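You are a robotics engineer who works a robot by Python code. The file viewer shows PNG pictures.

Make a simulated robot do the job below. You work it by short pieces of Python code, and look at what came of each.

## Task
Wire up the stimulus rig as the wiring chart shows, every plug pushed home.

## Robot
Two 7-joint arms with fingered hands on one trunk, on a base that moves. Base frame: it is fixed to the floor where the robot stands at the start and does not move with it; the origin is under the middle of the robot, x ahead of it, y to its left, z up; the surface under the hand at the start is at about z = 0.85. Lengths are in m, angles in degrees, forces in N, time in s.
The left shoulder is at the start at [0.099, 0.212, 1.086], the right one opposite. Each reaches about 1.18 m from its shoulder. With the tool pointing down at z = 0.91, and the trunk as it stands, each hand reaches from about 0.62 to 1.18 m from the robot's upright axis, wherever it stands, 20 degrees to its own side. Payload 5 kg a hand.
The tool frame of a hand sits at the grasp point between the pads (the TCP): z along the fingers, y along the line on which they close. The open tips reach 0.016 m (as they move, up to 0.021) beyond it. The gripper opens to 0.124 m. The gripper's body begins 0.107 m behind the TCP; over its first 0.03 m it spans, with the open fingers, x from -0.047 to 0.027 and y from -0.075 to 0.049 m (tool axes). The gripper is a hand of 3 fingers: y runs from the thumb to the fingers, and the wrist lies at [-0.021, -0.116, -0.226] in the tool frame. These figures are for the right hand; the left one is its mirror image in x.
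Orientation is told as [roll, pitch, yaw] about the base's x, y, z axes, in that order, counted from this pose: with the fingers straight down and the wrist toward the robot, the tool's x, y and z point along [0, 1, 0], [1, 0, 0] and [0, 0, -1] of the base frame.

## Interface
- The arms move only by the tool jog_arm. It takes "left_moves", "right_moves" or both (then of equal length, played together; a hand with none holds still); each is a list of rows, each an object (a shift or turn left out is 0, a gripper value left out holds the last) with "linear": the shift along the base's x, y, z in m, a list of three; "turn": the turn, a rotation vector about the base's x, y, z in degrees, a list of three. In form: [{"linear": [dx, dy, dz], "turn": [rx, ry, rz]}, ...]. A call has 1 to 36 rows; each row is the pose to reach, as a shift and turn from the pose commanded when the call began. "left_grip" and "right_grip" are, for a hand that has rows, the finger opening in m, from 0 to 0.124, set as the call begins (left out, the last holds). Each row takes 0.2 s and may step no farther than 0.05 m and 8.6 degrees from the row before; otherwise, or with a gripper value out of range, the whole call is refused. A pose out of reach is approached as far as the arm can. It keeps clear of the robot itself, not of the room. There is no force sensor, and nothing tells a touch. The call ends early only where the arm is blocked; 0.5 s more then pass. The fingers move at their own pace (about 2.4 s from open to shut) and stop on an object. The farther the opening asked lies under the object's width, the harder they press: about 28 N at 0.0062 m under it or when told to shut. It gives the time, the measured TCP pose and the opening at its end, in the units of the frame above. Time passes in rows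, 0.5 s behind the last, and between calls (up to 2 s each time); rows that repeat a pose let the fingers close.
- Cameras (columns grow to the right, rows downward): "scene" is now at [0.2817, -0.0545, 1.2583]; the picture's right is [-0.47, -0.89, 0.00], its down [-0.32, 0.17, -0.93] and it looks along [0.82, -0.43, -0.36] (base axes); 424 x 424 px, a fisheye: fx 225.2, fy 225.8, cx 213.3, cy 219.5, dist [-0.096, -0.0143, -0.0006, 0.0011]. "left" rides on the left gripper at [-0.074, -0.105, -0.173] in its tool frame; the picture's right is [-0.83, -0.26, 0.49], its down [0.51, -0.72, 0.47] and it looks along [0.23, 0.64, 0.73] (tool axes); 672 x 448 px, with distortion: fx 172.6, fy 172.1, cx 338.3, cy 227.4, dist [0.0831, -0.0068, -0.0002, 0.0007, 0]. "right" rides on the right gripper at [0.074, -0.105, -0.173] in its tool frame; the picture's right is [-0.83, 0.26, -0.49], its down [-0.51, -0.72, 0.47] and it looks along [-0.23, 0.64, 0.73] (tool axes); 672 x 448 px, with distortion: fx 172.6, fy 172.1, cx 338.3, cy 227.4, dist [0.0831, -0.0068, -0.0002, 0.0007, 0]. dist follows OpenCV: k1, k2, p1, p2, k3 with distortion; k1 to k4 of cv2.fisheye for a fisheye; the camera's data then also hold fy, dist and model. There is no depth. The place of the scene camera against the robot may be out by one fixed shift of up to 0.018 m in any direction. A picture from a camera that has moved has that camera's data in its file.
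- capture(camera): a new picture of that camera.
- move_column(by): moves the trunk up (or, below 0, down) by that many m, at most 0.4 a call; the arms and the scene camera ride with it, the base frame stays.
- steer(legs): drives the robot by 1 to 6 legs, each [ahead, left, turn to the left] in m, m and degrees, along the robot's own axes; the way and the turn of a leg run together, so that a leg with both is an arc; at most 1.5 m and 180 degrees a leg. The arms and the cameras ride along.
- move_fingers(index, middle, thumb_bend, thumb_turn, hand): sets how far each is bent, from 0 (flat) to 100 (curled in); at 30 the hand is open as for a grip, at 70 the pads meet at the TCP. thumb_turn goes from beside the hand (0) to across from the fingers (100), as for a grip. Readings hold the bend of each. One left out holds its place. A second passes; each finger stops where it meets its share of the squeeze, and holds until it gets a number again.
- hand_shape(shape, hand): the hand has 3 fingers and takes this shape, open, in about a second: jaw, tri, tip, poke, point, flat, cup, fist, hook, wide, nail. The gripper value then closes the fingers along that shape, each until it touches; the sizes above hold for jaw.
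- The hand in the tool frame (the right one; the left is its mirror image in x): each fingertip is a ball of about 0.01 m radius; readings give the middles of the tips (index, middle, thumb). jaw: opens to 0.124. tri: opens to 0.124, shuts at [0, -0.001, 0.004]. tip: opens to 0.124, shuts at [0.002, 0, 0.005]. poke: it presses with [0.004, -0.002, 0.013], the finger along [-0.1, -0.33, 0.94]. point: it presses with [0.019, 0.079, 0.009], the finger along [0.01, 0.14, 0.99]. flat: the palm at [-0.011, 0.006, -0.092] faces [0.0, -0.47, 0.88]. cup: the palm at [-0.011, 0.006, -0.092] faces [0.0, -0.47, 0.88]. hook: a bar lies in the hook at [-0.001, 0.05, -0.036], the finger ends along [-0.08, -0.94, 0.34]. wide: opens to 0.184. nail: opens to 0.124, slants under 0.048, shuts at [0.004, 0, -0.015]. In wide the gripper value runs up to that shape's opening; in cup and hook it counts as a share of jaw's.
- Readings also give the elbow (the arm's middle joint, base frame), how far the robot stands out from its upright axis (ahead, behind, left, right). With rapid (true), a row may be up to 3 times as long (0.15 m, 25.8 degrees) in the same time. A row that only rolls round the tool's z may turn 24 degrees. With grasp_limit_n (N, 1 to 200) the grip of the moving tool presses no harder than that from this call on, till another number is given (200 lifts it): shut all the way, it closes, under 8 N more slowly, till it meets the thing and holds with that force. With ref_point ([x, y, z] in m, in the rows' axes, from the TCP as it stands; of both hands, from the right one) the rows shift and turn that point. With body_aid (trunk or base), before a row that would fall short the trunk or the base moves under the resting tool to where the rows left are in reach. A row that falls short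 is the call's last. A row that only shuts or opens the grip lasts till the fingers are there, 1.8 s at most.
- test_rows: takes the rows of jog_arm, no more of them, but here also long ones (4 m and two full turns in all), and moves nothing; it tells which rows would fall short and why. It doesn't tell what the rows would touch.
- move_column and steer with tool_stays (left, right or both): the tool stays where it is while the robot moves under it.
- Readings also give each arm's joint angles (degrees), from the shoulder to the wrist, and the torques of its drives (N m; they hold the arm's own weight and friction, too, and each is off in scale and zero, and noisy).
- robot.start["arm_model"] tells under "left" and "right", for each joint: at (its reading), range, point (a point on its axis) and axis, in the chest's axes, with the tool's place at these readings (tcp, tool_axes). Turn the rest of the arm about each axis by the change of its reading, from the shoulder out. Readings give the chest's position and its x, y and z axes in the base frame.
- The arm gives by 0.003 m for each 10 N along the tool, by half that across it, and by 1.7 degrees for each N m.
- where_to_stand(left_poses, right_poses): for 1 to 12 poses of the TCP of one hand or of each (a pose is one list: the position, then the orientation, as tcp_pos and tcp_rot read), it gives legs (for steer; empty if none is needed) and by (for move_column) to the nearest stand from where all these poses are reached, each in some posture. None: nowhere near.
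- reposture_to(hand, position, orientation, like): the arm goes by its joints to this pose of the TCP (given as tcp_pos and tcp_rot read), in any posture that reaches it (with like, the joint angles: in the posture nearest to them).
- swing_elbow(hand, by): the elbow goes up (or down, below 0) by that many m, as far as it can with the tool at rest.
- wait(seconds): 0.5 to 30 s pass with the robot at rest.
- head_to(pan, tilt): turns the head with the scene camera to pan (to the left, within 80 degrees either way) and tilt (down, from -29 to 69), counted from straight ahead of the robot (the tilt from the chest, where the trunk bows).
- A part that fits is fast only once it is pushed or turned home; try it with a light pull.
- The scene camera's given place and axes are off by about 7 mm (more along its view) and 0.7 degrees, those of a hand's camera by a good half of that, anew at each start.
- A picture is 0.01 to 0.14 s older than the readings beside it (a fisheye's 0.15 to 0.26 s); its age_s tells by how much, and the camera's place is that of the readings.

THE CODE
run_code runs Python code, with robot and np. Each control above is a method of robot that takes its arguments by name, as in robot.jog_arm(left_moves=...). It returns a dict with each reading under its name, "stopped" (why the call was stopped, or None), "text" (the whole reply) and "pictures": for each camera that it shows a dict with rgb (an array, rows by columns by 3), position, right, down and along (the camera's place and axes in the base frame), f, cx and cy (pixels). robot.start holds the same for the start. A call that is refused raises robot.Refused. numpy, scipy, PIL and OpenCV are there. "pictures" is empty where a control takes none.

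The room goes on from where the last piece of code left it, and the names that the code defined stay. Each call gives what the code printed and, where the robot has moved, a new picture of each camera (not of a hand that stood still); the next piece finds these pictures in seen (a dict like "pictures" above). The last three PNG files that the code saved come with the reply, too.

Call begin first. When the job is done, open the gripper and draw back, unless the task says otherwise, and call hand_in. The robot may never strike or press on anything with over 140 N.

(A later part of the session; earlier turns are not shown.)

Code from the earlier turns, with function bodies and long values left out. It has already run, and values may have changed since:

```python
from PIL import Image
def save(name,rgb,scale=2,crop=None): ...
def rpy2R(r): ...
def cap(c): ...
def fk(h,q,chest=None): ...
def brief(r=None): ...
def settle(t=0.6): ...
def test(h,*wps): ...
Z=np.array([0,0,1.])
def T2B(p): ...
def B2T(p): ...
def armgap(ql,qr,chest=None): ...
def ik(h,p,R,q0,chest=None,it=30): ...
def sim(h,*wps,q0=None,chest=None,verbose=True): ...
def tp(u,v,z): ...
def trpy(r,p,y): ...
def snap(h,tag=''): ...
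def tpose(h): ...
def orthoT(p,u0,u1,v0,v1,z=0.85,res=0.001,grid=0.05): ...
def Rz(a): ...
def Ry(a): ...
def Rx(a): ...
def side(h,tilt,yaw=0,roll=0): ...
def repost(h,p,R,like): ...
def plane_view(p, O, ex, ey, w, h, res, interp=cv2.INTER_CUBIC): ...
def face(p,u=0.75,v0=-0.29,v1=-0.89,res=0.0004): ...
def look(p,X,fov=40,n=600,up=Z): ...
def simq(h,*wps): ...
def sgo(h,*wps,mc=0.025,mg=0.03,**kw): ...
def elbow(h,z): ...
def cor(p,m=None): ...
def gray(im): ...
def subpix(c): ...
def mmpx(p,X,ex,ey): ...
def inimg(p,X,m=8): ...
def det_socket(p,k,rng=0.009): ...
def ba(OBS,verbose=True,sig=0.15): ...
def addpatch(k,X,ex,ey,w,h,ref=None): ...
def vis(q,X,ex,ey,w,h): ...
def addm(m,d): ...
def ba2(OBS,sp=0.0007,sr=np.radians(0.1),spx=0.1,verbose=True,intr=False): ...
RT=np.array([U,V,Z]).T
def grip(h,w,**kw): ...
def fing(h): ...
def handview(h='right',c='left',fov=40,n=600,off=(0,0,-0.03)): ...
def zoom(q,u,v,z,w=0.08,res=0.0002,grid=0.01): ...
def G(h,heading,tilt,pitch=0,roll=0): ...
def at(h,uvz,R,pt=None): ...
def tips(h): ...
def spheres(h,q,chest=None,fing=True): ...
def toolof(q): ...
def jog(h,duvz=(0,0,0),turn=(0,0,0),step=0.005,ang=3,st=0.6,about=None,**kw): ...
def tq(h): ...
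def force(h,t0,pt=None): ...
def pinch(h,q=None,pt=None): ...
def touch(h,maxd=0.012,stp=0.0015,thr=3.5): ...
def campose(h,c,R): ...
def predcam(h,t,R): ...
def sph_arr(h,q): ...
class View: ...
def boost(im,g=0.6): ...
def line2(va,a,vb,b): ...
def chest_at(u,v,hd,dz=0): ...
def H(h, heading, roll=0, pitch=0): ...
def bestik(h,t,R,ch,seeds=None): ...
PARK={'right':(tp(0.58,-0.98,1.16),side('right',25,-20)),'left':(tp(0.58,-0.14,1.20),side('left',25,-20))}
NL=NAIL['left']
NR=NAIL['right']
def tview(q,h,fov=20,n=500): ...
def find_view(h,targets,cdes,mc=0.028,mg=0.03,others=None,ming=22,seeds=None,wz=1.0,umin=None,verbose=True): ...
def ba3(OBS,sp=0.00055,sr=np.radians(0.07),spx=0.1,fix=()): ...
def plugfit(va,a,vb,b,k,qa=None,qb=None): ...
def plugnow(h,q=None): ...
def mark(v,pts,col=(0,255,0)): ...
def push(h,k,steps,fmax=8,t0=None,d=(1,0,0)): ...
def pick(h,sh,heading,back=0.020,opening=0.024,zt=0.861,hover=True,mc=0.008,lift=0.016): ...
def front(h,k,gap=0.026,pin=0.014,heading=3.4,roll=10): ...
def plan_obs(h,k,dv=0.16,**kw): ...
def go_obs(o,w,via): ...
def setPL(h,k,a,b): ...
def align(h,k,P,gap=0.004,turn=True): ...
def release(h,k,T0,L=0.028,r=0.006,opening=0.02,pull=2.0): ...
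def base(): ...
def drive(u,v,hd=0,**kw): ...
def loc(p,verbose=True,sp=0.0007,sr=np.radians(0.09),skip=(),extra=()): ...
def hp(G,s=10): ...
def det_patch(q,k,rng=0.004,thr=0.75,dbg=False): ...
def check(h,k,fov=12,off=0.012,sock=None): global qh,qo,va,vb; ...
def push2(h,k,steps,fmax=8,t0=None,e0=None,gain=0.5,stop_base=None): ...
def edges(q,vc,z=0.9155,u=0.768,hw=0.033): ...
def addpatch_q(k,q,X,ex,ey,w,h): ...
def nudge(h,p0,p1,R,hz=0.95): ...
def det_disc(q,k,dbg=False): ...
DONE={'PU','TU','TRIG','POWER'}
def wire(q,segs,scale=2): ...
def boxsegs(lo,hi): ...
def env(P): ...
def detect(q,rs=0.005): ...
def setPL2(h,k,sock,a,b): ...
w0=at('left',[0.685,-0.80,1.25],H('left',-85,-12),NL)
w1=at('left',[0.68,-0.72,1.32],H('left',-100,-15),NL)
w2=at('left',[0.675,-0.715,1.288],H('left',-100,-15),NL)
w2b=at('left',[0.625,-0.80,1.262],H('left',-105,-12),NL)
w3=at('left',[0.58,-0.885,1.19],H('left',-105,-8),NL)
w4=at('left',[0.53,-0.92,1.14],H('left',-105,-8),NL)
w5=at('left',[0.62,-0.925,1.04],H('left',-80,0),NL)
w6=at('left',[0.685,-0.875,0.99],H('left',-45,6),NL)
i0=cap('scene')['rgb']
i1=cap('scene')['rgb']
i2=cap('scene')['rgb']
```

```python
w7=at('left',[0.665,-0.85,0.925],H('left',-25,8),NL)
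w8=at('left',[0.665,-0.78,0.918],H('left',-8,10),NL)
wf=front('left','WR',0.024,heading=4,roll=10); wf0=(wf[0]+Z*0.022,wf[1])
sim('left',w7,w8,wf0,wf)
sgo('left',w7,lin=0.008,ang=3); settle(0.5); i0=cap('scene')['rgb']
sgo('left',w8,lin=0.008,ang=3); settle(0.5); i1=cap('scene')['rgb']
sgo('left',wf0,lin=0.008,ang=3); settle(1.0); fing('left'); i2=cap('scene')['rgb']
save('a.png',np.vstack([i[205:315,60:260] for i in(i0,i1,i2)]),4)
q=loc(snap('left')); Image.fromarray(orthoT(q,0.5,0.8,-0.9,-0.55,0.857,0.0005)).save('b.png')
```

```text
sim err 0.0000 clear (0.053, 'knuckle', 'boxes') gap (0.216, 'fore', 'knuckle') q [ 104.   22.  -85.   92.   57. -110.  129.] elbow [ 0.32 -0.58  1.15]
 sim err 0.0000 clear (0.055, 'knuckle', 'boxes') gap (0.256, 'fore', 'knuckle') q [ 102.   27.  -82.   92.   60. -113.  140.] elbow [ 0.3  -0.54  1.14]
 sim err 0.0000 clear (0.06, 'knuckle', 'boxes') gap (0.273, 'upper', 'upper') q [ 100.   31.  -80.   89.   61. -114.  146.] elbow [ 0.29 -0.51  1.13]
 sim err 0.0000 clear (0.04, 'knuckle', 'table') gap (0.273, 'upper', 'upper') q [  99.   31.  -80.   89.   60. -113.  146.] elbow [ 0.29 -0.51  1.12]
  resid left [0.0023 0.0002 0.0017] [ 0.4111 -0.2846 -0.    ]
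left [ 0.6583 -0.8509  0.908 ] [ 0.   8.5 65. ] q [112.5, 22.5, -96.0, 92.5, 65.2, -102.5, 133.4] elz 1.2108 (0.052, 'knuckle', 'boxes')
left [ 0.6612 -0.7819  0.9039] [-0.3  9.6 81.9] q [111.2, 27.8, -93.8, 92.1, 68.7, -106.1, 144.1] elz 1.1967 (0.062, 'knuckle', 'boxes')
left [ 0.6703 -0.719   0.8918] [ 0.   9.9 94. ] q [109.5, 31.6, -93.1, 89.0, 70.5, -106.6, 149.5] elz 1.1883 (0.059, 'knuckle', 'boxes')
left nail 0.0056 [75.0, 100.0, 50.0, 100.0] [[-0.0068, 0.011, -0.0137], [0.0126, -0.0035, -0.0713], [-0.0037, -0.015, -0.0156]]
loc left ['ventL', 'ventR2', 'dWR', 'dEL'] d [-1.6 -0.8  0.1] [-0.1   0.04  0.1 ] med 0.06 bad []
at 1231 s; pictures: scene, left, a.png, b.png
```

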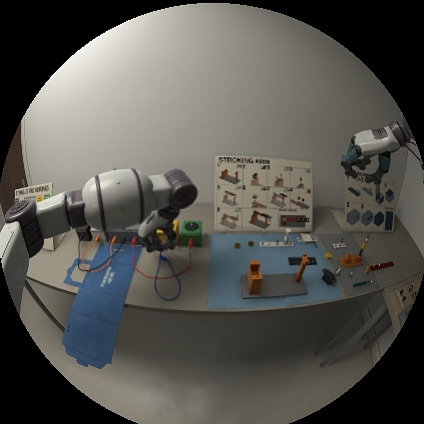

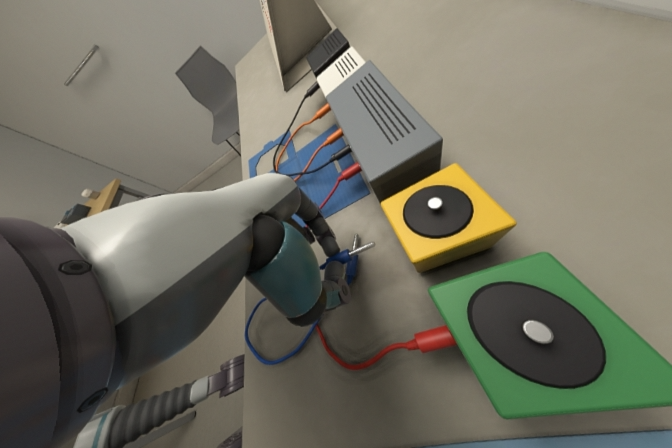

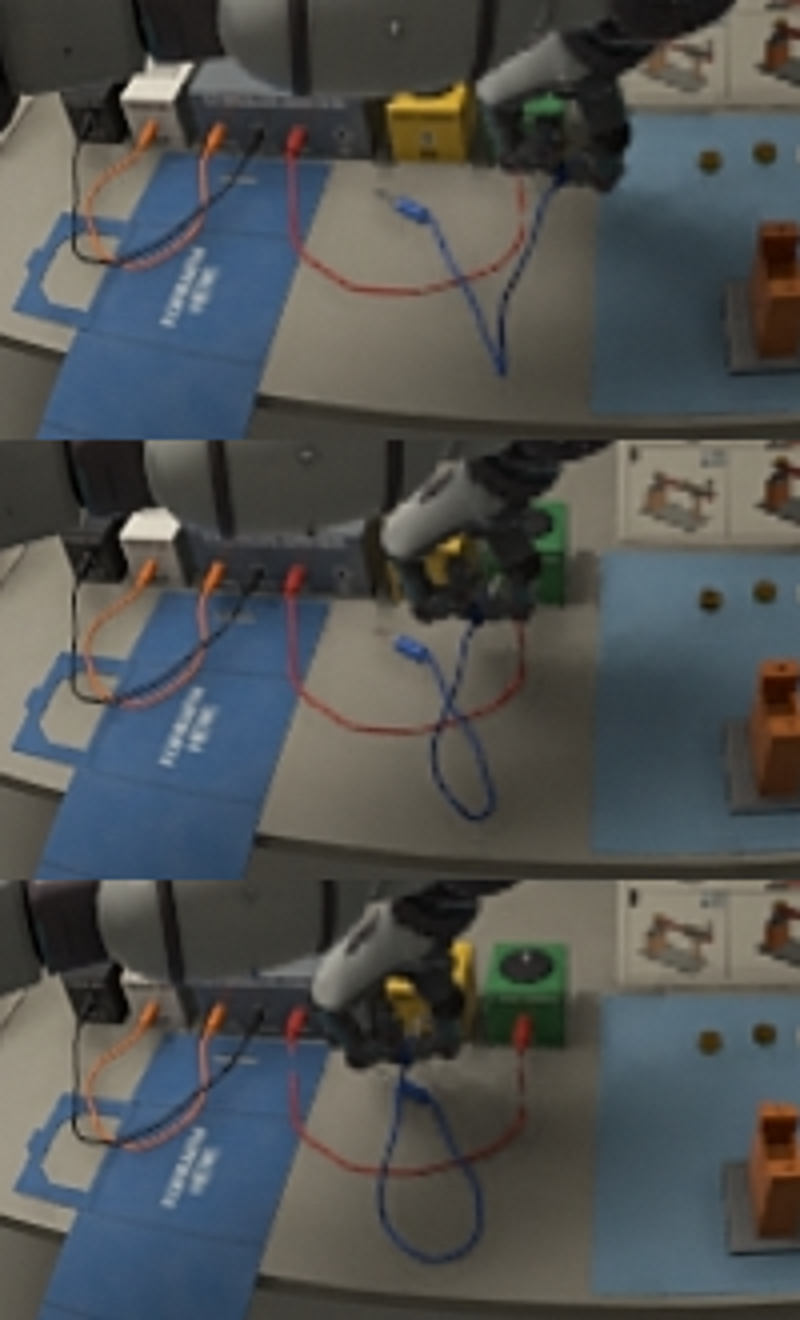

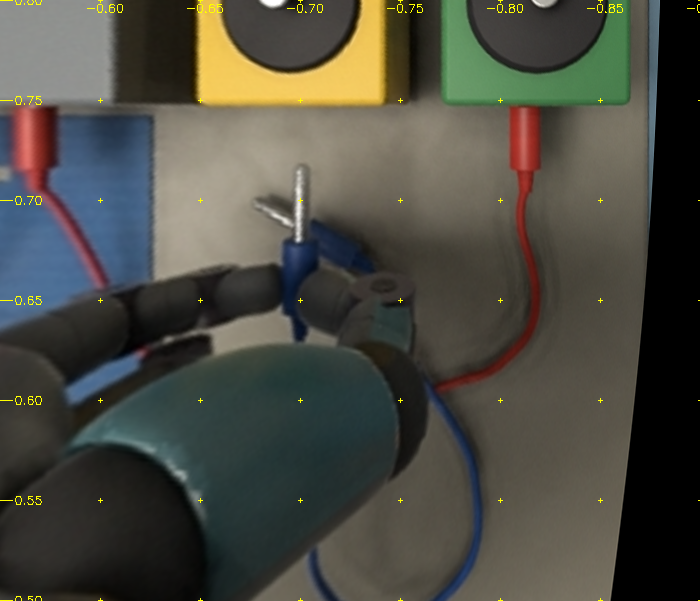

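```python
elbow('left',1.24)
wf=front('left','WR',0.02,heading=4,roll=10); sgo('left',wf,mc=0.02,lin=0.006); fing('left')
w,via=plan_obs('left','WR',dv=0.16,mc=0.033,mg=0.04,seeds=([100,35,-82,87,72,-30,-67],[95,27,-75,79,68,-19,-66]))
via=(w[0]+T2B([-0.08,-0.12,0.11]),w[1]); print(B2T(via[0]))
sim('right',via); qv,_=ik('right',*via,w[2]); print(qv.round(),fk('right',qv)[2][3]); sim('right',w[:2],q0=qv)
```

```text
left [ 0.6755 -0.7199  0.8706] [ 0.1  9.9 94.1] q [115.7, 30.0, -104.2, 87.6, 76.5, -99.0, 151.2] elz 1.2231 (0.04, 'knuckle', 'table')
left nail 0.0056 [75.0, 100.0, 50.0, 100.0] [[-0.0068, 0.011, -0.0137], [0.0126, -0.0035, -0.0713], [-0.0037, -0.015, -0.0156]]
view cam [ 0.686 -1.004  0.975] cost 0.0099 clear 0.032 gap 0.039 q [ 94.  34. -75.  88.  45. -25. -59.] elz 1.09 uv [[350.0, 106.0], [362.0, 60.0]] tcp [ 0.859 -0.881  0.972] [-71.  10.  95.]
[ 0.7792 -1.0005  1.0818]
 sim err 0.0000 clear (0.078, 'fore', 'stuff') gap (0.096, 'fore', 'palm') q [ 78.  43. -44. 106.  58. -44. -77.] elbow [ 0.04 -1.43  1.04]
[100.  52. -74. 106.  57. -29. -61.] [ 0.0448 -1.4795  1.1592]
 sim err 0.0000 clear (0.033, 'fore', 'stuff') gap (0.039, 'cam', 'palm') q [ 94.  34. -75.  88.  45. -25. -58.] elbow [ 0.14 -1.37  1.09]
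at 1235 s; pictures: scene, left
```

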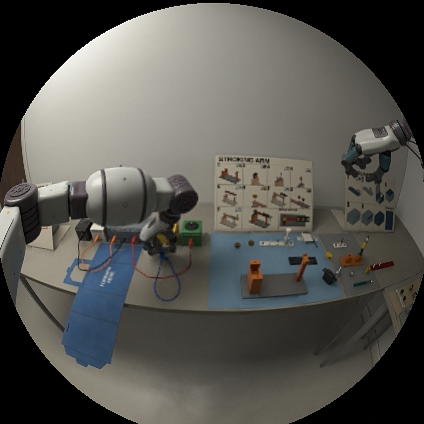

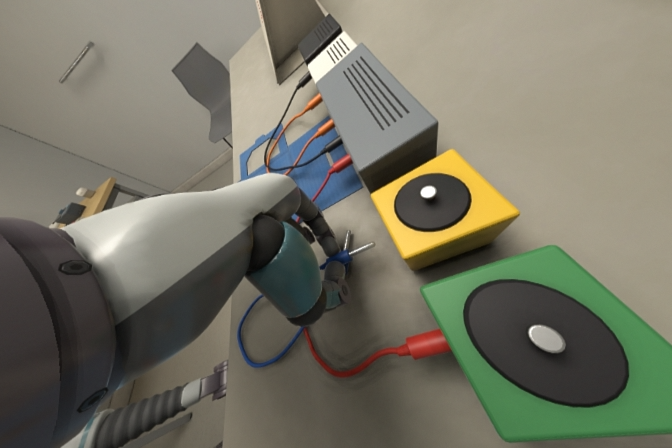

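```python
sgo('right',via,lin=0.02,ang=5); elbow('right',1.19); sim('right',w[:2])
sgo('right',w[:2],mc=0.028,mg=0.03,lin=0.01); settle(0.6)
check('left','WR',fov=16,off=0.026)
```

```text
right [ 0.7784 -1.0006  1.0813] [-70.7  10.   95.3] q [78.1, 43.1, -43.6, 106.6, 57.3, -44.8, -76.9] elz 1.0384 (0.077, 'fore', 'stuff')
 sim err 0.0000 clear (0.033, 'knuckle', 'knobs') gap (0.04, 'cam', 'palm') q [ 97.  34. -81.  88.  42. -22. -52.] elbow [ 0.15 -1.38  1.11]
right [ 0.8594 -0.8821  0.973 ] [-70.8  10.   95.6] q [97.2, 34.3, -80.6, 87.6, 43.1, -22.2, -53.1] elz 1.1106 (0.035, 'knuckle', 'knobs')
loc left ['ventL', 'ventR2', 'dWR', 'dEL'] d [-0.8 -1.2  0.6] [-0.14  0.01  0.02] med 0.07 bad []
loc: none
own cam: tip [-20.    0.    1.3] base [-50.    0.3   0.6] | reading: tip [-18.4  -0.4   0.8]
at 1247 s; pictures: scene, right, a.png
```

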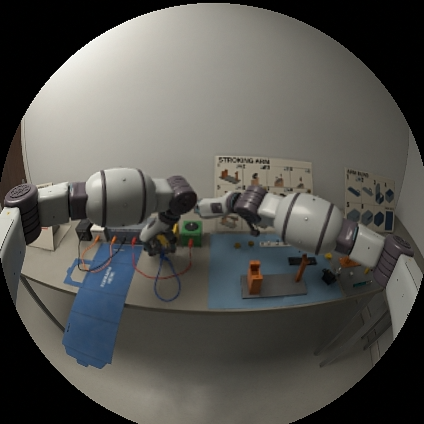

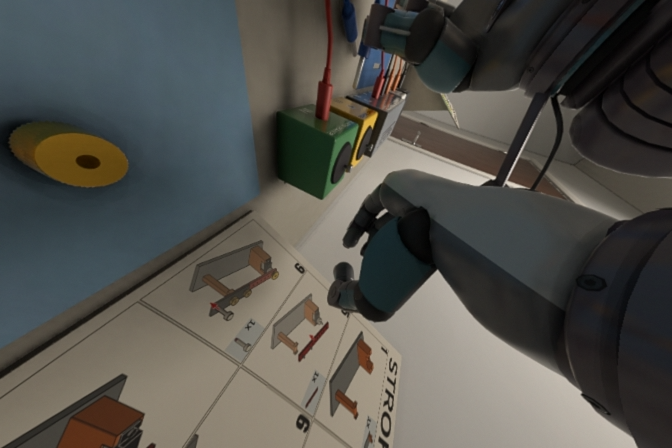

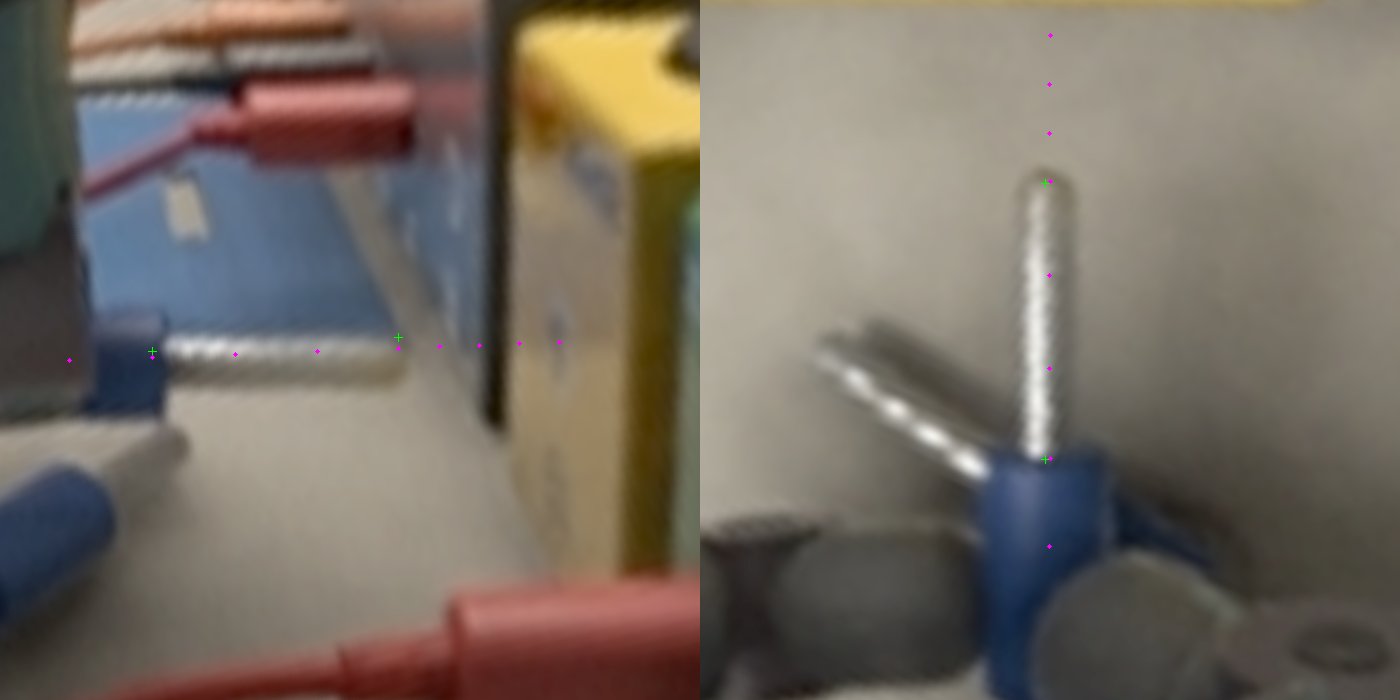

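```python
P=setPL2('left','WR',(558,337),[(408,366),(165,365)],[(1047,168),(1044,455)])
align('left','WR',P,gap=0.004); fing('left')
check('left','WR',fov=12,off=0.012)
```

```text
loc right ['man'] d [-0.4 -0.   0. ] [ 0.   -0.03 -0.02] med 0.01 bad []
  rel socket mm [-18.8   1.4  -3.4] [array([ 0.1, -0.3]), array([ 0.3, -0.1])]
  rel socket mm [-49.2   1.   -1.6] [array([ 0.5, -1. ]), array([ 0.8, -0.1])]
len 30.5 heading 0.9 pitch -3.3
{'tip': array([-0.0551, -0.0034, -0.0056]), 'base': array([-0.0246, -0.002 , -0.0076])}
left nail 0.0062 [75.0, 100.0, 50.0, 100.0] [[-0.0066, 0.0113, -0.015], [0.0126, -0.0035, -0.0713], [-0.0041, -0.0154, -0.0156]]
loc left ['ventL', 'ventR2', 'dWR', 'dEL'] d [-0.2 -1.2  0.3] [-0.11  0.03  0.03] med 0.06 bad []
loc: none
own cam: tip [-4.4 -0.1 -0.1] base [-34.9  -0.3   0.3] | reading: tip [-3.   0.7 -1.5]
at 1250 s; pictures: scene, left, a.png
```

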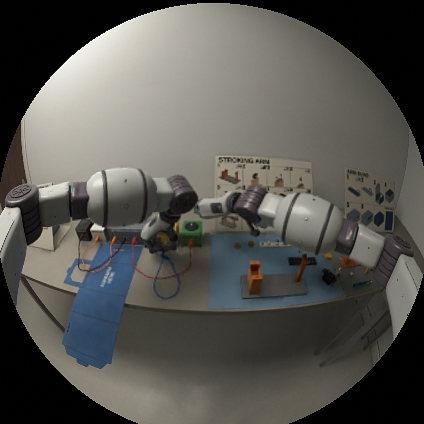

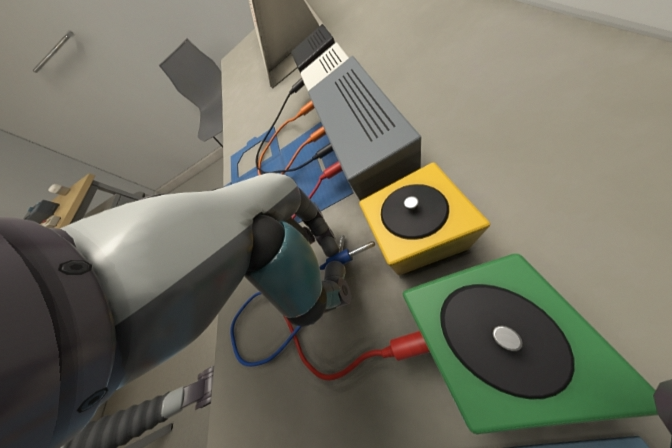

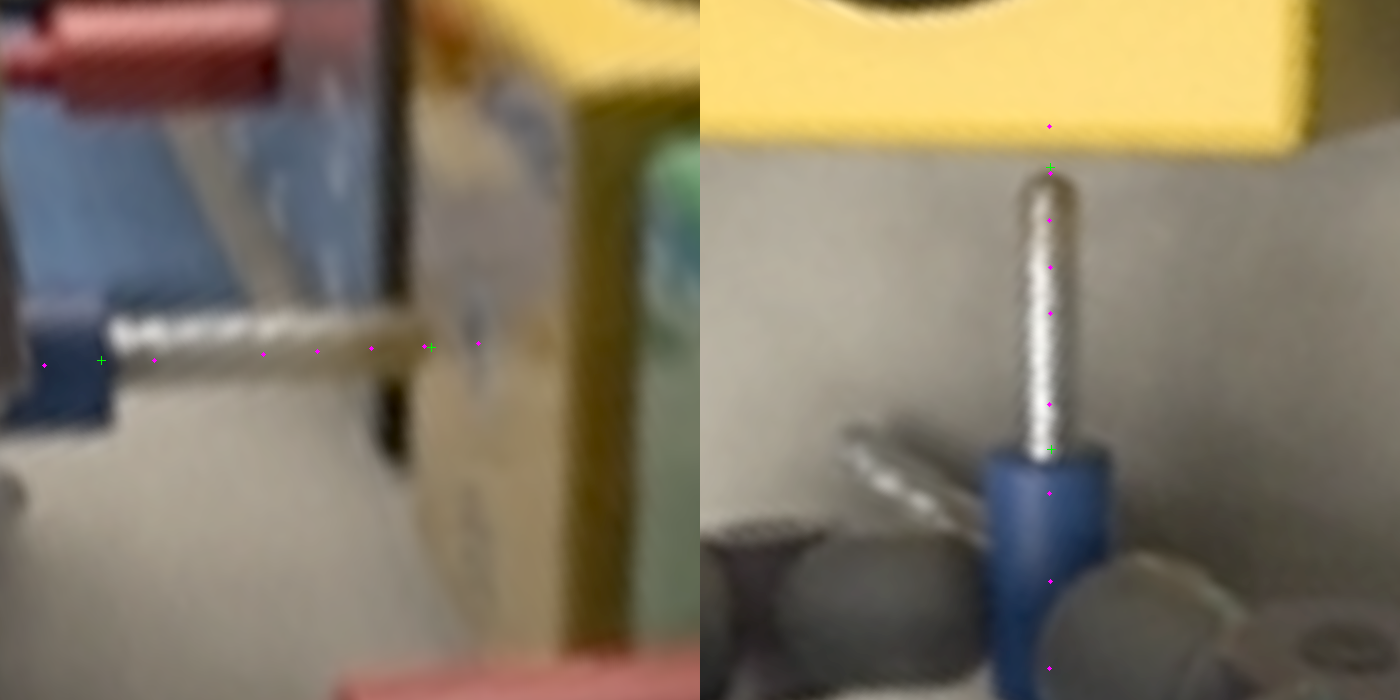

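```python
T0=push2('left','WR',[0.002]*10,fmax=3.2,gain=0.4,stop_base=-0.018); fing('left')
check('left','WR',fov=12,off=0.012)
```

```text
tip [-2.4 -0.   0.9] base [-32.9  -0.2   1.4] 4 F [-0.4  0.   0.4] w 0.0062
  tip [-0.4  1.  -0.2] base [-30.9   0.8   0.2] 4 F [-0.1 -0.  -0.8] w 0.0062
  tip [ 1.6  0.  -0.2] base [-28.9  -0.2   0.3] 4 F [-0.4  0.2 -0.6] w 0.0062
  tip [ 3.1  0.3 -0.4] base [-27.4   0.2   0.1] 4 F [-0.5  0.2 -0.7] w 0.0062
  tip [ 5.2  0.4 -0.5] base [-25.3   0.2  -0.1] 4 F [-0.8 -0.4 -1. ] w 0.0062
  tip [ 7.   0.4 -0.6] base [-23.5   0.2  -0.1] 4 F [-0.3 -0.4 -1.1] w 0.0065
  tip [9.1 0.5 0.1] base [-21.4   0.3   0.6] 4 F [-1.4 -0.4 -0.8] w 0.0065
  tip [10.9  0.8 -0. ] base [-19.6   0.6   0.4] 4 F [-2.3  0.3 -1.3] w 0.0065
  tip [12.4  0.1  0.2] base [-18.1  -0.1   0.6] 4 F [-5.   2.  -1.9] w 0.0065
left nail 0.0065 [75.0, 100.0, 50.0, 100.0] [[-0.0051, 0.0119, -0.0154], [0.0126, -0.0035, -0.0713], [-0.0037, -0.0144, -0.0156]]
loc left ['ventL', 'ventR2', 'dWR', 'dEL'] d [-0.4 -1.   0.2] [-0.13  0.01 -0.01] med 0.04 bad []
loc: none
own cam: tip [12.4  0.1  0.2] base [-18.1  -0.1   0.6] | reading: tip [14.6 -0.7 -0.7]
at 1261 s; pictures: scene, left, a.png
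```

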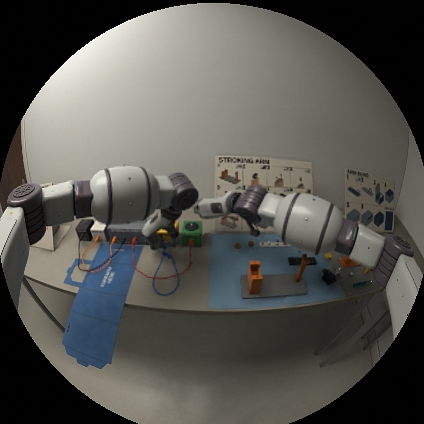

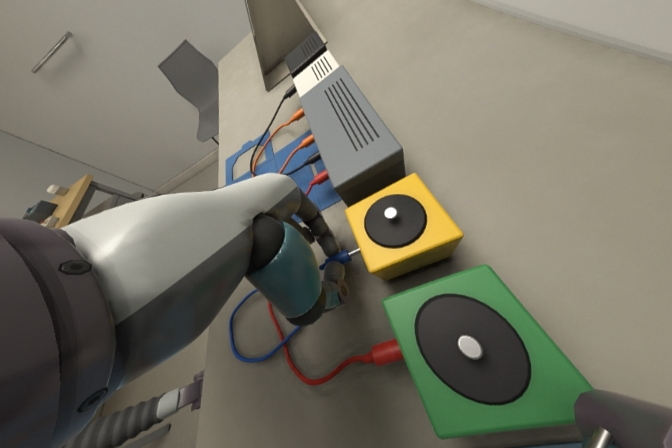

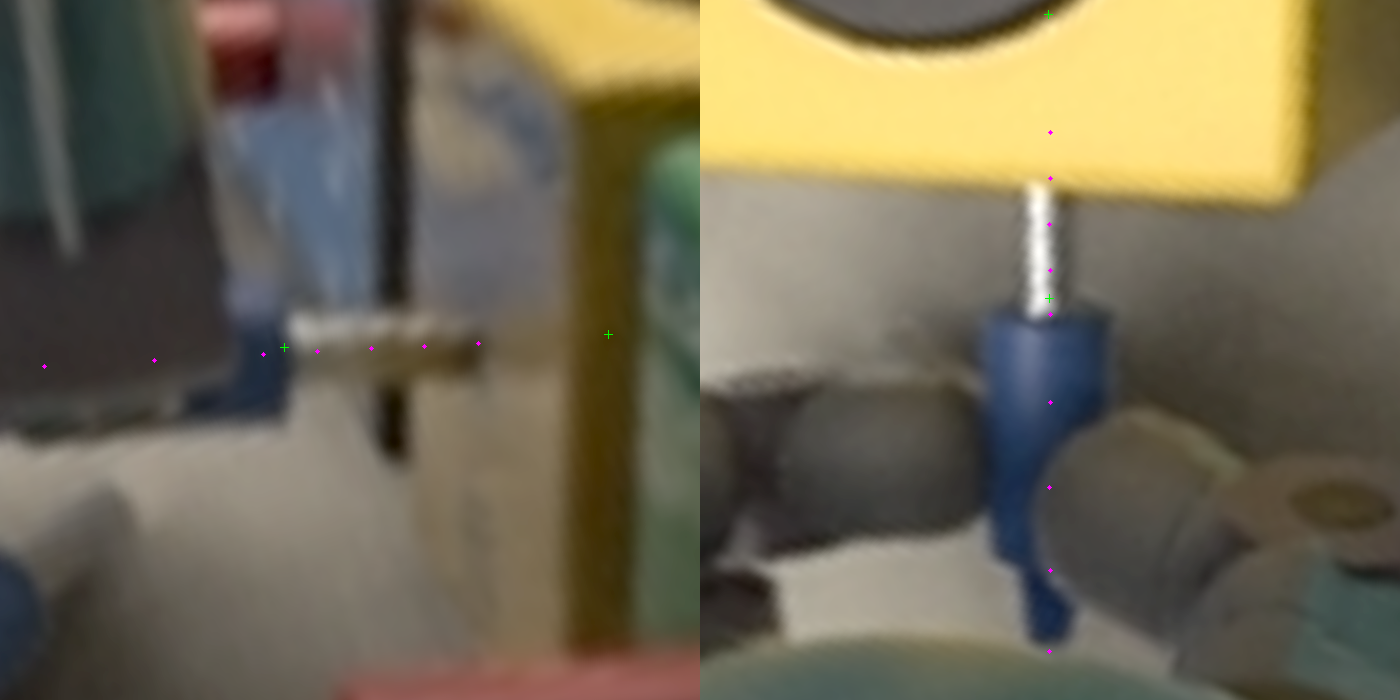

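```python
grip('left',0,grasp_limit_n=19); fing('left'); print(force('left',T0).round(1))
push2('left','WR',[0.002]*7,fmax=13,t0=T0,gain=0.3,stop_base=-0.006); fing('left')
push2('left','WR',[0.0015]*11,fmax=15.5,t0=T0,gain=0.3,stop_base=0.0035); fing('left')
check('left','WR',fov=12,off=0.012)
```

```text
left nail 0.0045 [74.0, 100.0, 50.0, 100.0] [[-0.006, 0.0121, -0.0139], [0.0126, -0.0035, -0.0713], [-0.0033, -0.0143, -0.0159]]
[-1.7  0.2 -0.6]
  tip [14.5  0.   0.1] base [-16.1  -0.2   0.5] 4 F [-3.7  0.4  0.3] w 0.0045
  tip [16.5 -0.2 -0.5] base [-14.   -0.4  -0.1] 4 F [-4.   0.2  0.4] w 0.0046
  tip [18.5 -0.  -0.5] base [-12.   -0.2  -0.1] 4 F [-3.   0.7 -0.8] w 0.0046
  tip [19.7 -0.  -0.3] base [-10.8  -0.2  -0. ] 4 F [-7.1  0.7 -0.7] w 0.0045
  tip [21.   0.8 -0.8] base [-9.5  0.5 -0.4] 4 F [-9.6  0.1 -0.6] w 0.0051
  tip [21.8  0.4 -0.2] base [-8.7  0.2  0.2] 4 F [-12.3   0.9  -0.9] w 0.0051
  tip [25.1  0.4  0.2] base [-5.4  0.2  0.5] 4 F [-9.3  0.7 -1. ] w 0.0051
left nail 0.0051 [74.0, 100.0, 50.0, 100.0] [[-0.006, 0.0121, -0.0139], [0.0126, -0.0035, -0.0713], [-0.0039, -0.014, -0.0164]]
  tip [26.2  0.2 -0.2] base [-4.3  0.   0.1] 4 F [-9.4  1.2 -0.7] w 0.0051
  tip [28.4  0.2 -0.5] base [-2.1  0.  -0.1] 4 F [-10.    0.7   0.3] w 0.0052
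  tip [29.7  0.3 -0.5] base [-0.8  0.1 -0.1] 4 F [-9.9  0.4 -0.2] w 0.0052
  tip [31.   0.4  0.1] base [0.5 0.2 0.5] 4 F [-10.8   0.5  -0.2] w 0.0052
  tip [32.  -0.  -0.3] base [ 1.4 -0.2  0.1] 4 F [-12.    1.6  -0.6] w 0.0052
  tip [32.2 -0.1 -0.5] base [ 1.7 -0.3 -0.1] 4 F [-16.2   3.1  -0.1] w 0.0052
left nail 0.0052 [74.0, 100.0, 50.0, 100.0] [[-0.006, 0.0121, -0.0139], [0.0126, -0.0035, -0.0713], [-0.0027, -0.0139, -0.0161]]
loc left ['ventL', 'ventR2', 'dWR', 'dEL'] d [-1.2 -0.2 -0.9] [-0.16  0.02  0.05] med 0.06 bad []
loc: none
own cam: tip [32.2 -0.1 -0.5] base [ 1.7 -0.3 -0.1] | reading: tip [33.8 -0.8 -1.2]
at 1277 s; pictures: scene, left, a.png
```

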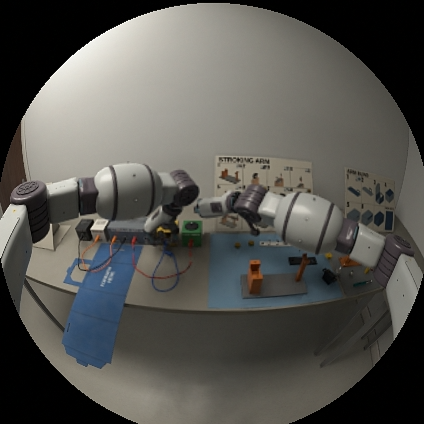

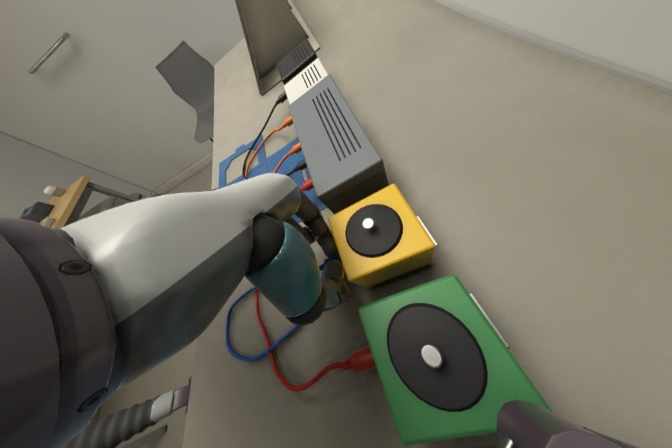

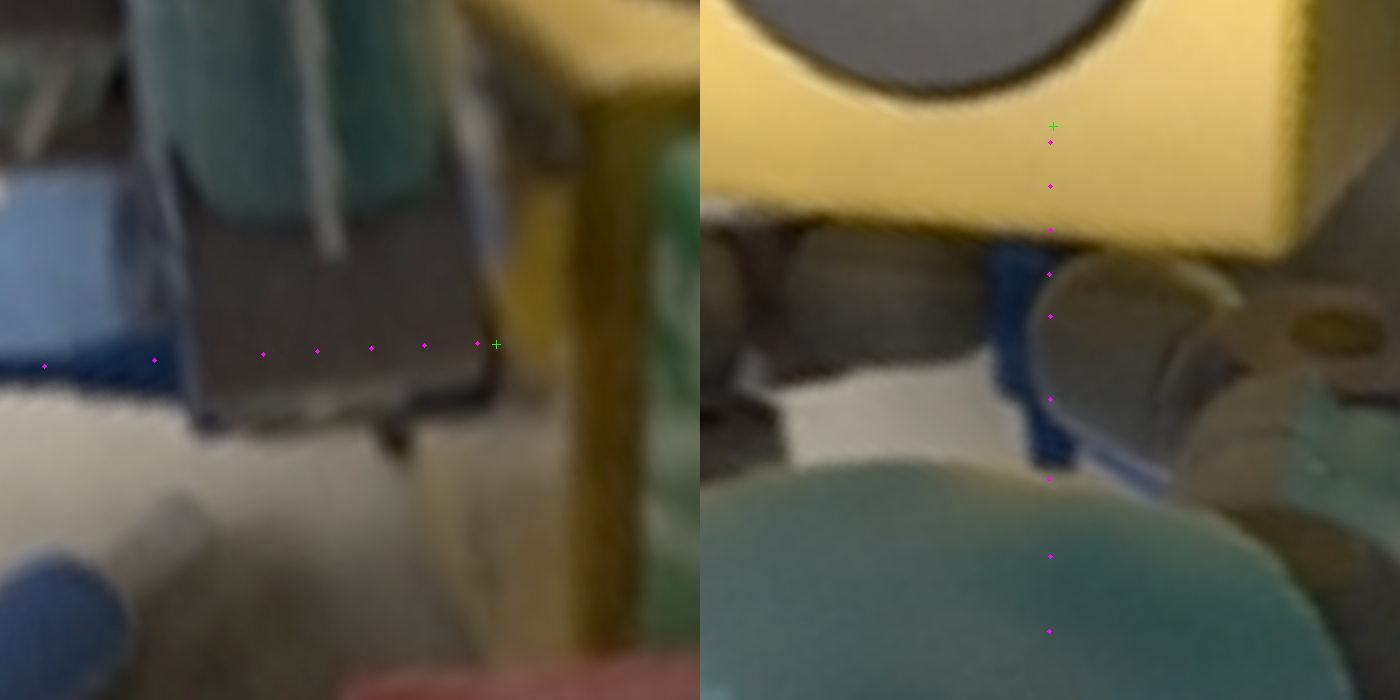

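```python
release('left','WR',T0,L=0.028,r=0.007,opening=0.024)
DONE.add('WR')
```

```text
[ 3.2 -1.  -0.7] [-10.9   2.8  -2.2]
[ 2.9 -0.8 -0.8] [-7.8  0.3 -0. ]
[ 2.6 -0.7 -0.8] [-4.9  0.3  0.3]
[ 1.1  0.  -0.6] [-1.9  0.1 -0.4]
[ 0.9 -0.9 -1.4] [ 2.8  0.1 -0.5]
left nail 0.0255 [72.0, 93.0, 50.0, 100.0] [[-0.0056, 0.023, -0.0152], [0.013, -0.0046, -0.0565], [-0.0031, -0.0228, -0.0169]]
loc: none
at 1287 s; pictures: scene, left, a.png
```

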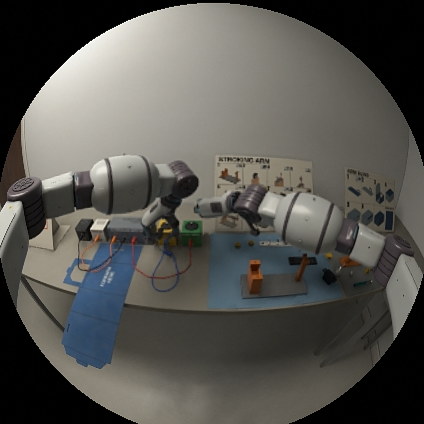

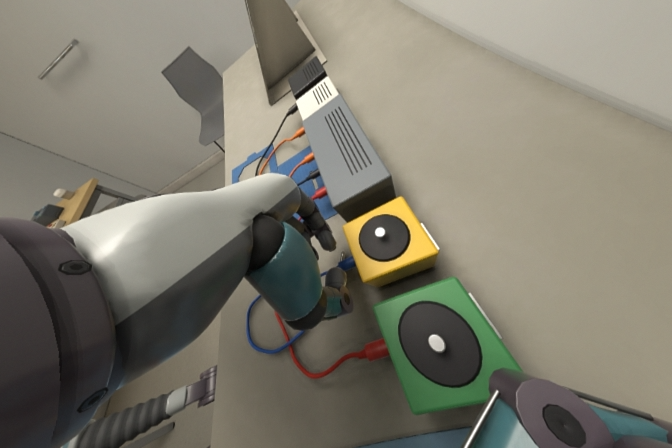

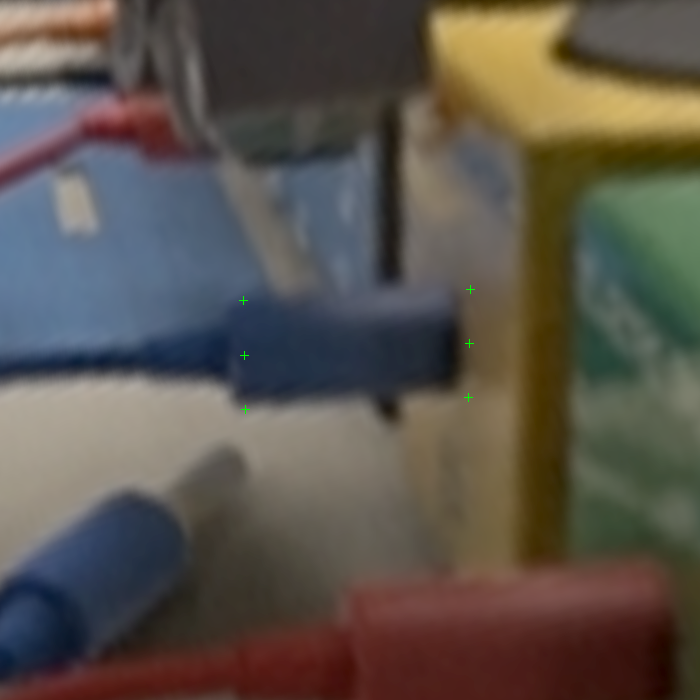

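```python
sgo('right',via,mc=0.025,mg=0.015,lin=0.015)
wr=(tp(0.55,-1.24,1.24),RT@rpy2R([-25,0,70])); sgo('right',wr); elbow('right',1.18)
w1=at('left',[0.69,-0.71,1.02],H('left',0,10),NL)
w2=at('left',[0.66,-0.62,1.02],H('left',-70,0),NL)
sim('left',w1,w2); sgo('left',w1,w2,mc=-0.01,lin=0.02)
q=loc(snap('left')); Image.fromarray(orthoT(q,0.46,0.78,-0.9,-0.55,0.857,0.0004)).save('a.png'); brief()
```

```text
right [ 0.779  -1.0004  1.0817] [-70.8   9.9  95.1] q [105.6, 52.9, -81.9, 106.5, 53.9, -25.8, -54.8] elz 1.1894 (0.102, 'cam', 'stuff')
right [ 0.5483 -1.2397  1.2391] [-25.4  -0.2  69.7] q [121.6, 79.0, -69.1, 116.0, 102.4, -68.8, -37.3] elz 1.2712 (0.286, 'knuckle', 'stuff')
 sim err 0.0000 clear (0.039, 'knuckle', 'boxes') gap (0.273, 'upper', 'upper') q [ 124.   32. -101.   89.   81. -105.  144.] elbow [ 0.3  -0.51  1.3 ]
 sim err 0.0000 clear (0.108, 'knuckle', 'boxes') gap (0.273, 'upper', 'upper') q [ 129.   54. -108.  111.   57.  -72.   84.] elbow [ 0.2  -0.34  1.31]
left [ 0.6572 -0.6169  1.004 ] [ 0.  -0.2 19.8] q [131.1, 54.1, -110.7, 111.8, 56.9, -71.6, 84.3] elz 1.3131 (0.112, 'knuckle', 'boxes')
loc left ['flap', 'ventR2'] d [-1.2  1.6  0.3] [-0.08 -0.12  0.14] med 0.05 bad []
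t 1301.6 base [-0.2481, -0.8639, -8.6] chest [-0.1968, -0.8699, 1.2552] bow 26.3 trunk [-0.443, 0.12] out [0.839, 0.26, 0.669, 0.746]
  left [0.5439, -0.7188, 1.004] [0.0, -0.2, 10.1] w 0.0255 nail q [131.1, 54.1, -110.7, 111.8, 56.9, -71.6, 84.3] el [0.2037, -0.3439, 1.3131]
  right [0.3316, -1.3148, 1.2414] [-25.3, -0.2, 60.1] w 0.0235 nail q [85.7, 69.0, -24.0, 115.9, 93.9, -83.7, -35.1] el [-0.1012, -1.5432, 1.1815]
at 1302 s; pictures: scene, right, left, a.png
```

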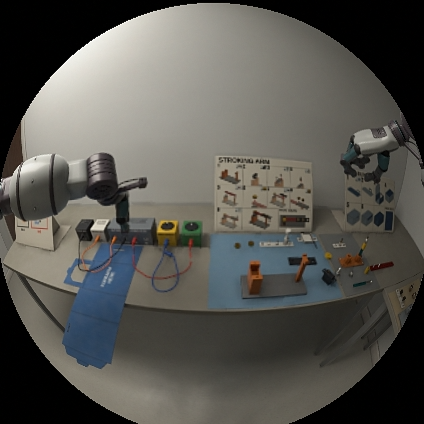

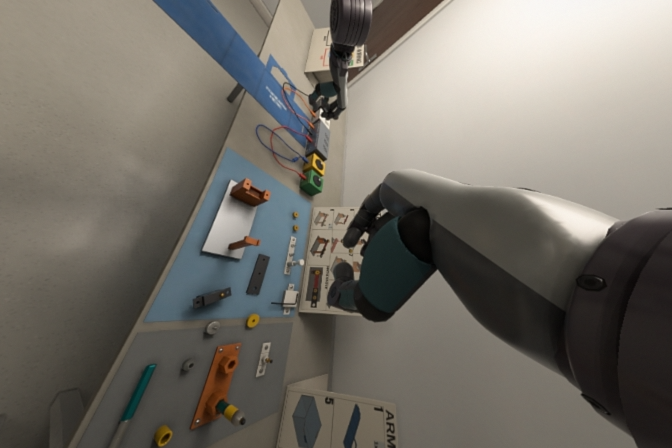

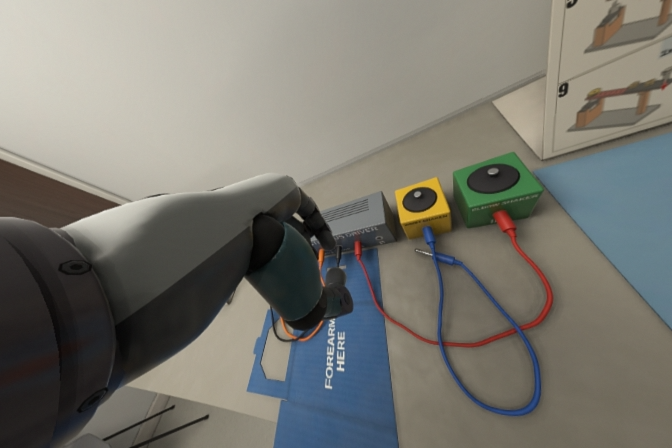

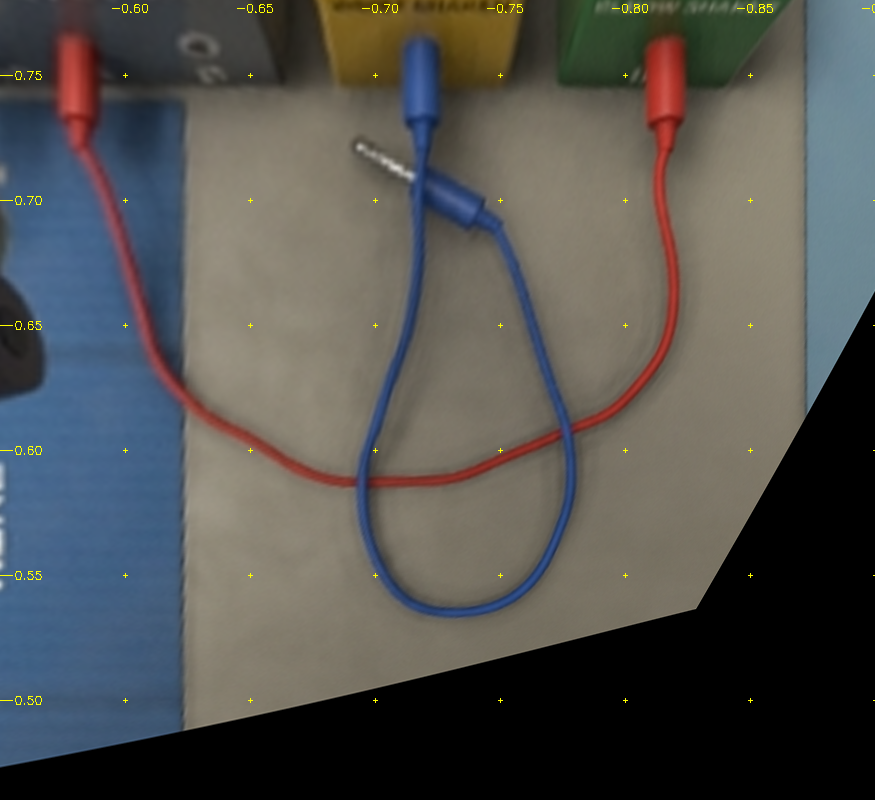

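```python
wl=(tp(0.58,-0.52,1.24),PARK['left'][1]); elbow('left',1.17); sim('left',wl); sgo('left',wl); elbow('left',1.18)
drive(-0.11,-0.48); brief()
wp0=at('right',[0.60,-0.80,1.08],H('right',80,0),NR); wp=at('right',[0.62,-0.77,0.99],H('right',30,0),NR); wp2=at('right',[0.625,-0.772,0.915],H('right',18,0),NR)
sim('right',wp0,wp,wp2)
sgo('right',wp0,ang=6); elbow('right',1.24); sgo('right',wp,wp2,lin=0.02)
q=loc(snap('right')); Image.fromarray(boost(zoom(q,0.665,-0.76,0.853,w=0.16,res=0.0002),0.8)).save('a.png')
```

```text
sim err 0.0000 clear (0.134, 'knuckle', 'boxes') gap (0.273, 'upper', 'upper') q [112.  72. -59. 109. 101. -72. -41.] elbow [ 0.09 -0.25  1.26]
left [ 0.58   -0.5191  1.2393] [ 25.1   0.2 -70.1] q [111.1, 71.9, -57.8, 108.7, 100.5, -72.9, -41.4] elz 1.2535 (0.356, 'upper', 'sheet')
base [-0.111 -0.477  1.9  ] (array([ 0.5638, -0.101 ,  1.2394]), array([ 25. ,   0.2, -69.6])) (array([ 0.5376, -0.8205,  1.2396]), array([-25.3,  -0.2,  70.2]))
t 1315.7 base [-0.1903, -0.4518, -7.8] chest [-0.1411, -0.4596, 1.26] bow 25.9 trunk [-0.445, 0.119] out [0.719, 0.26, 0.73, 0.747]
  left [0.5387, -0.1945, 1.2394] [25.0, 0.2, -79.3] w 0.0255 nail q [91.8, 64.8, -32.0, 108.8, 93.2, -83.5, -40.1] el [0.176, 0.1419, 1.1874]
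  right [0.3917, -0.8994, 1.2396] [-25.3, -0.2, 60.5] w 0.0235 nail q [84.7, 69.2, -24.0, 116.0, 93.8, -83.1, -35.2] el [-0.0423, -1.1321, 1.1869]
 sim err 0.0000 clear (0.2, 'knuckle', 'stuff') gap (0.273, 'upper', 'upper') q [ 77.  60. -36. 118.  50. -93.  51.] elbow [ 0.   -1.1   1.11]
 sim err 0.0001 clear (0.129, 'knuckle', 'boxes') gap (0.273, 'upper', 'upper') q [  92.   51.  -66.  111.   42. -114.  106.] elbow [ 0.1  -1.06  1.13]
 sim err 0.0000 clear (0.077, 'knuckle', 'table') gap (0.273, 'upper', 'upper') q [  89.   48.  -70.  105.   41. -115.  119.] elbow [ 0.11 -1.05  1.1 ]
  resid right [ 0.0011  0.0013 -0.0021] [-0.1546  0.1616 -0.0002]
right [ 0.5985 -0.8054  1.0666] [  0.2  -0.1 -10. ] q [75.8, 60.0, -34.8, 118.6, 50.2, -93.1, 51.0] elz 1.1068 (0.2, 'knuckle', 'stuff')
right [ 0.622  -0.7736  0.899 ] [ -0.1   0.2 -72.2] q [99.9, 49.9, -84.3, 105.2, 48.8, -108.9, 124.9] elz 1.164 (0.076, 'knuckle', 'table')
loc right ['B', 'dWR'] d [ 2.  -0.6 -0. ] [-0.03  0.03  0.09] med 0.03 bad []
at 1326 s; pictures: scene, right, left, a.png
```

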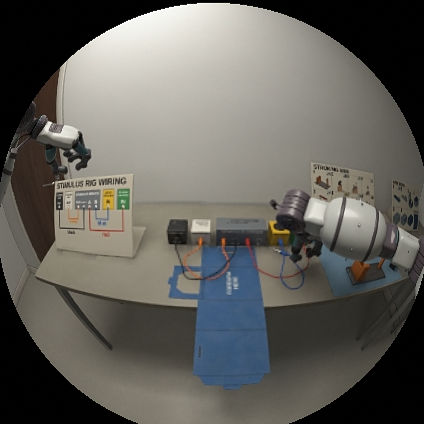

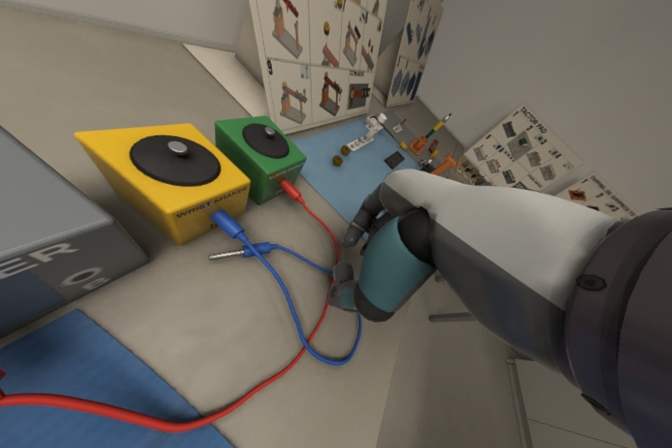

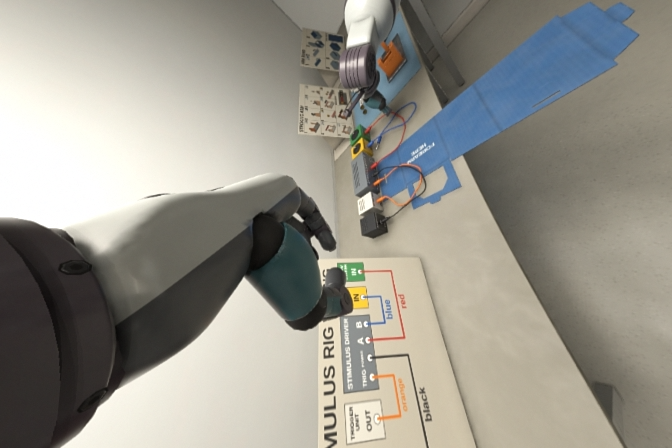

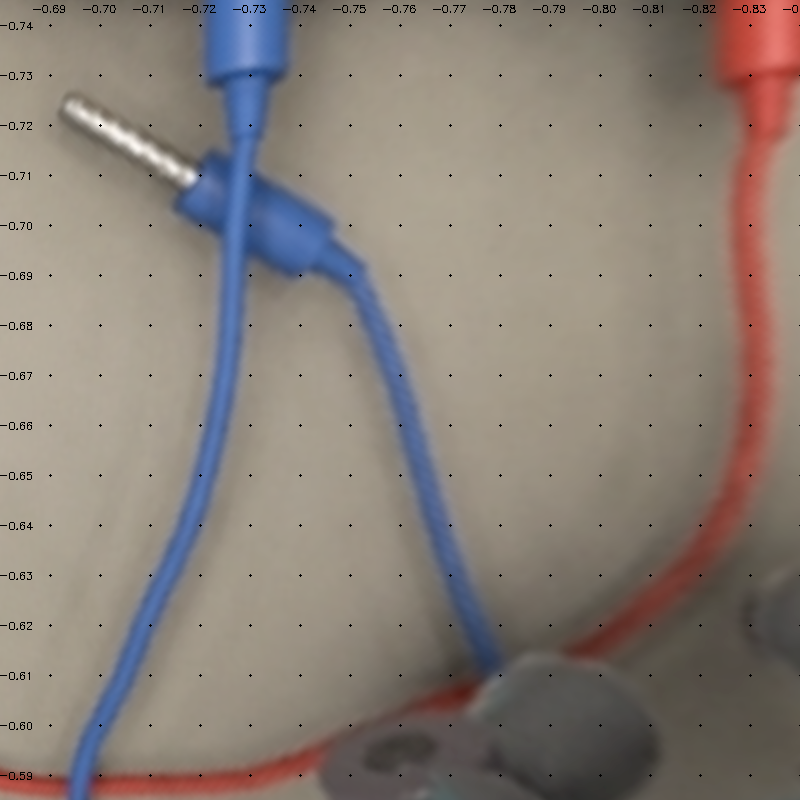

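```python
pick('right',(0.648,-0.7655),15,back=0.0,opening=0.017,hover=True,lift=0.014)
```

```text
right [ 0.6425 -0.7659  0.8804] [  0.2  -0.3 -74.8] q [98.7, 46.4, -84.3, 100.1, 47.6, -108.6, 126.2] elz 1.1519 (0.056, 'knuckle', 'table')
loc right ['B', 'dWR'] d [ 0.1  0.1 -0.5] [-0.05 -0.01  0.05] med 0.02 bad []
loc right ['B', 'dWR'] d [ 1.1 -0.  -0.4] [0.   0.02 0.01] med 0.02 bad []
   [ 0.6488 -0.7664  0.8634] [-0.6  0.8  0.1]
   [ 0.6479 -0.7663  0.8622] [ 0.1  0.4 -0.1]
   [ 0.6478 -0.7653  0.8611] [ 0.3 -0.1  1.6]
   [ 0.6479 -0.7654  0.8608] [ 0.2 -0.3  4.5]
loc right ['B'] d [0.4 0.1 0.5] [ 0.    0.03 -0.01] med 0.00 bad []
down True [ 0.6481 -0.7655  0.8604] want [ 0.648  -0.7655]
right nail 0.0 [75.0, 100.0, 55.0, 100.0] [[0.0068, 0.0071, -0.0138], [-0.0129, -0.0039, -0.0692], [0.003, -0.0111, -0.0158]]
right nail 0.0 [75.0, 100.0, 55.0, 100.0] [[0.0068, 0.0071, -0.0138], [-0.0129, -0.0039, -0.0692], [0.0023, -0.0101, -0.015]]
right nail 0.0 [75.0, 100.0, 55.0, 100.0] [[0.0056, 0.0074, -0.0145], [-0.0135, -0.0022, -0.0712], [0.003, -0.01, -0.0151]]
at 1344 s; pictures: scene, right, a.png
```

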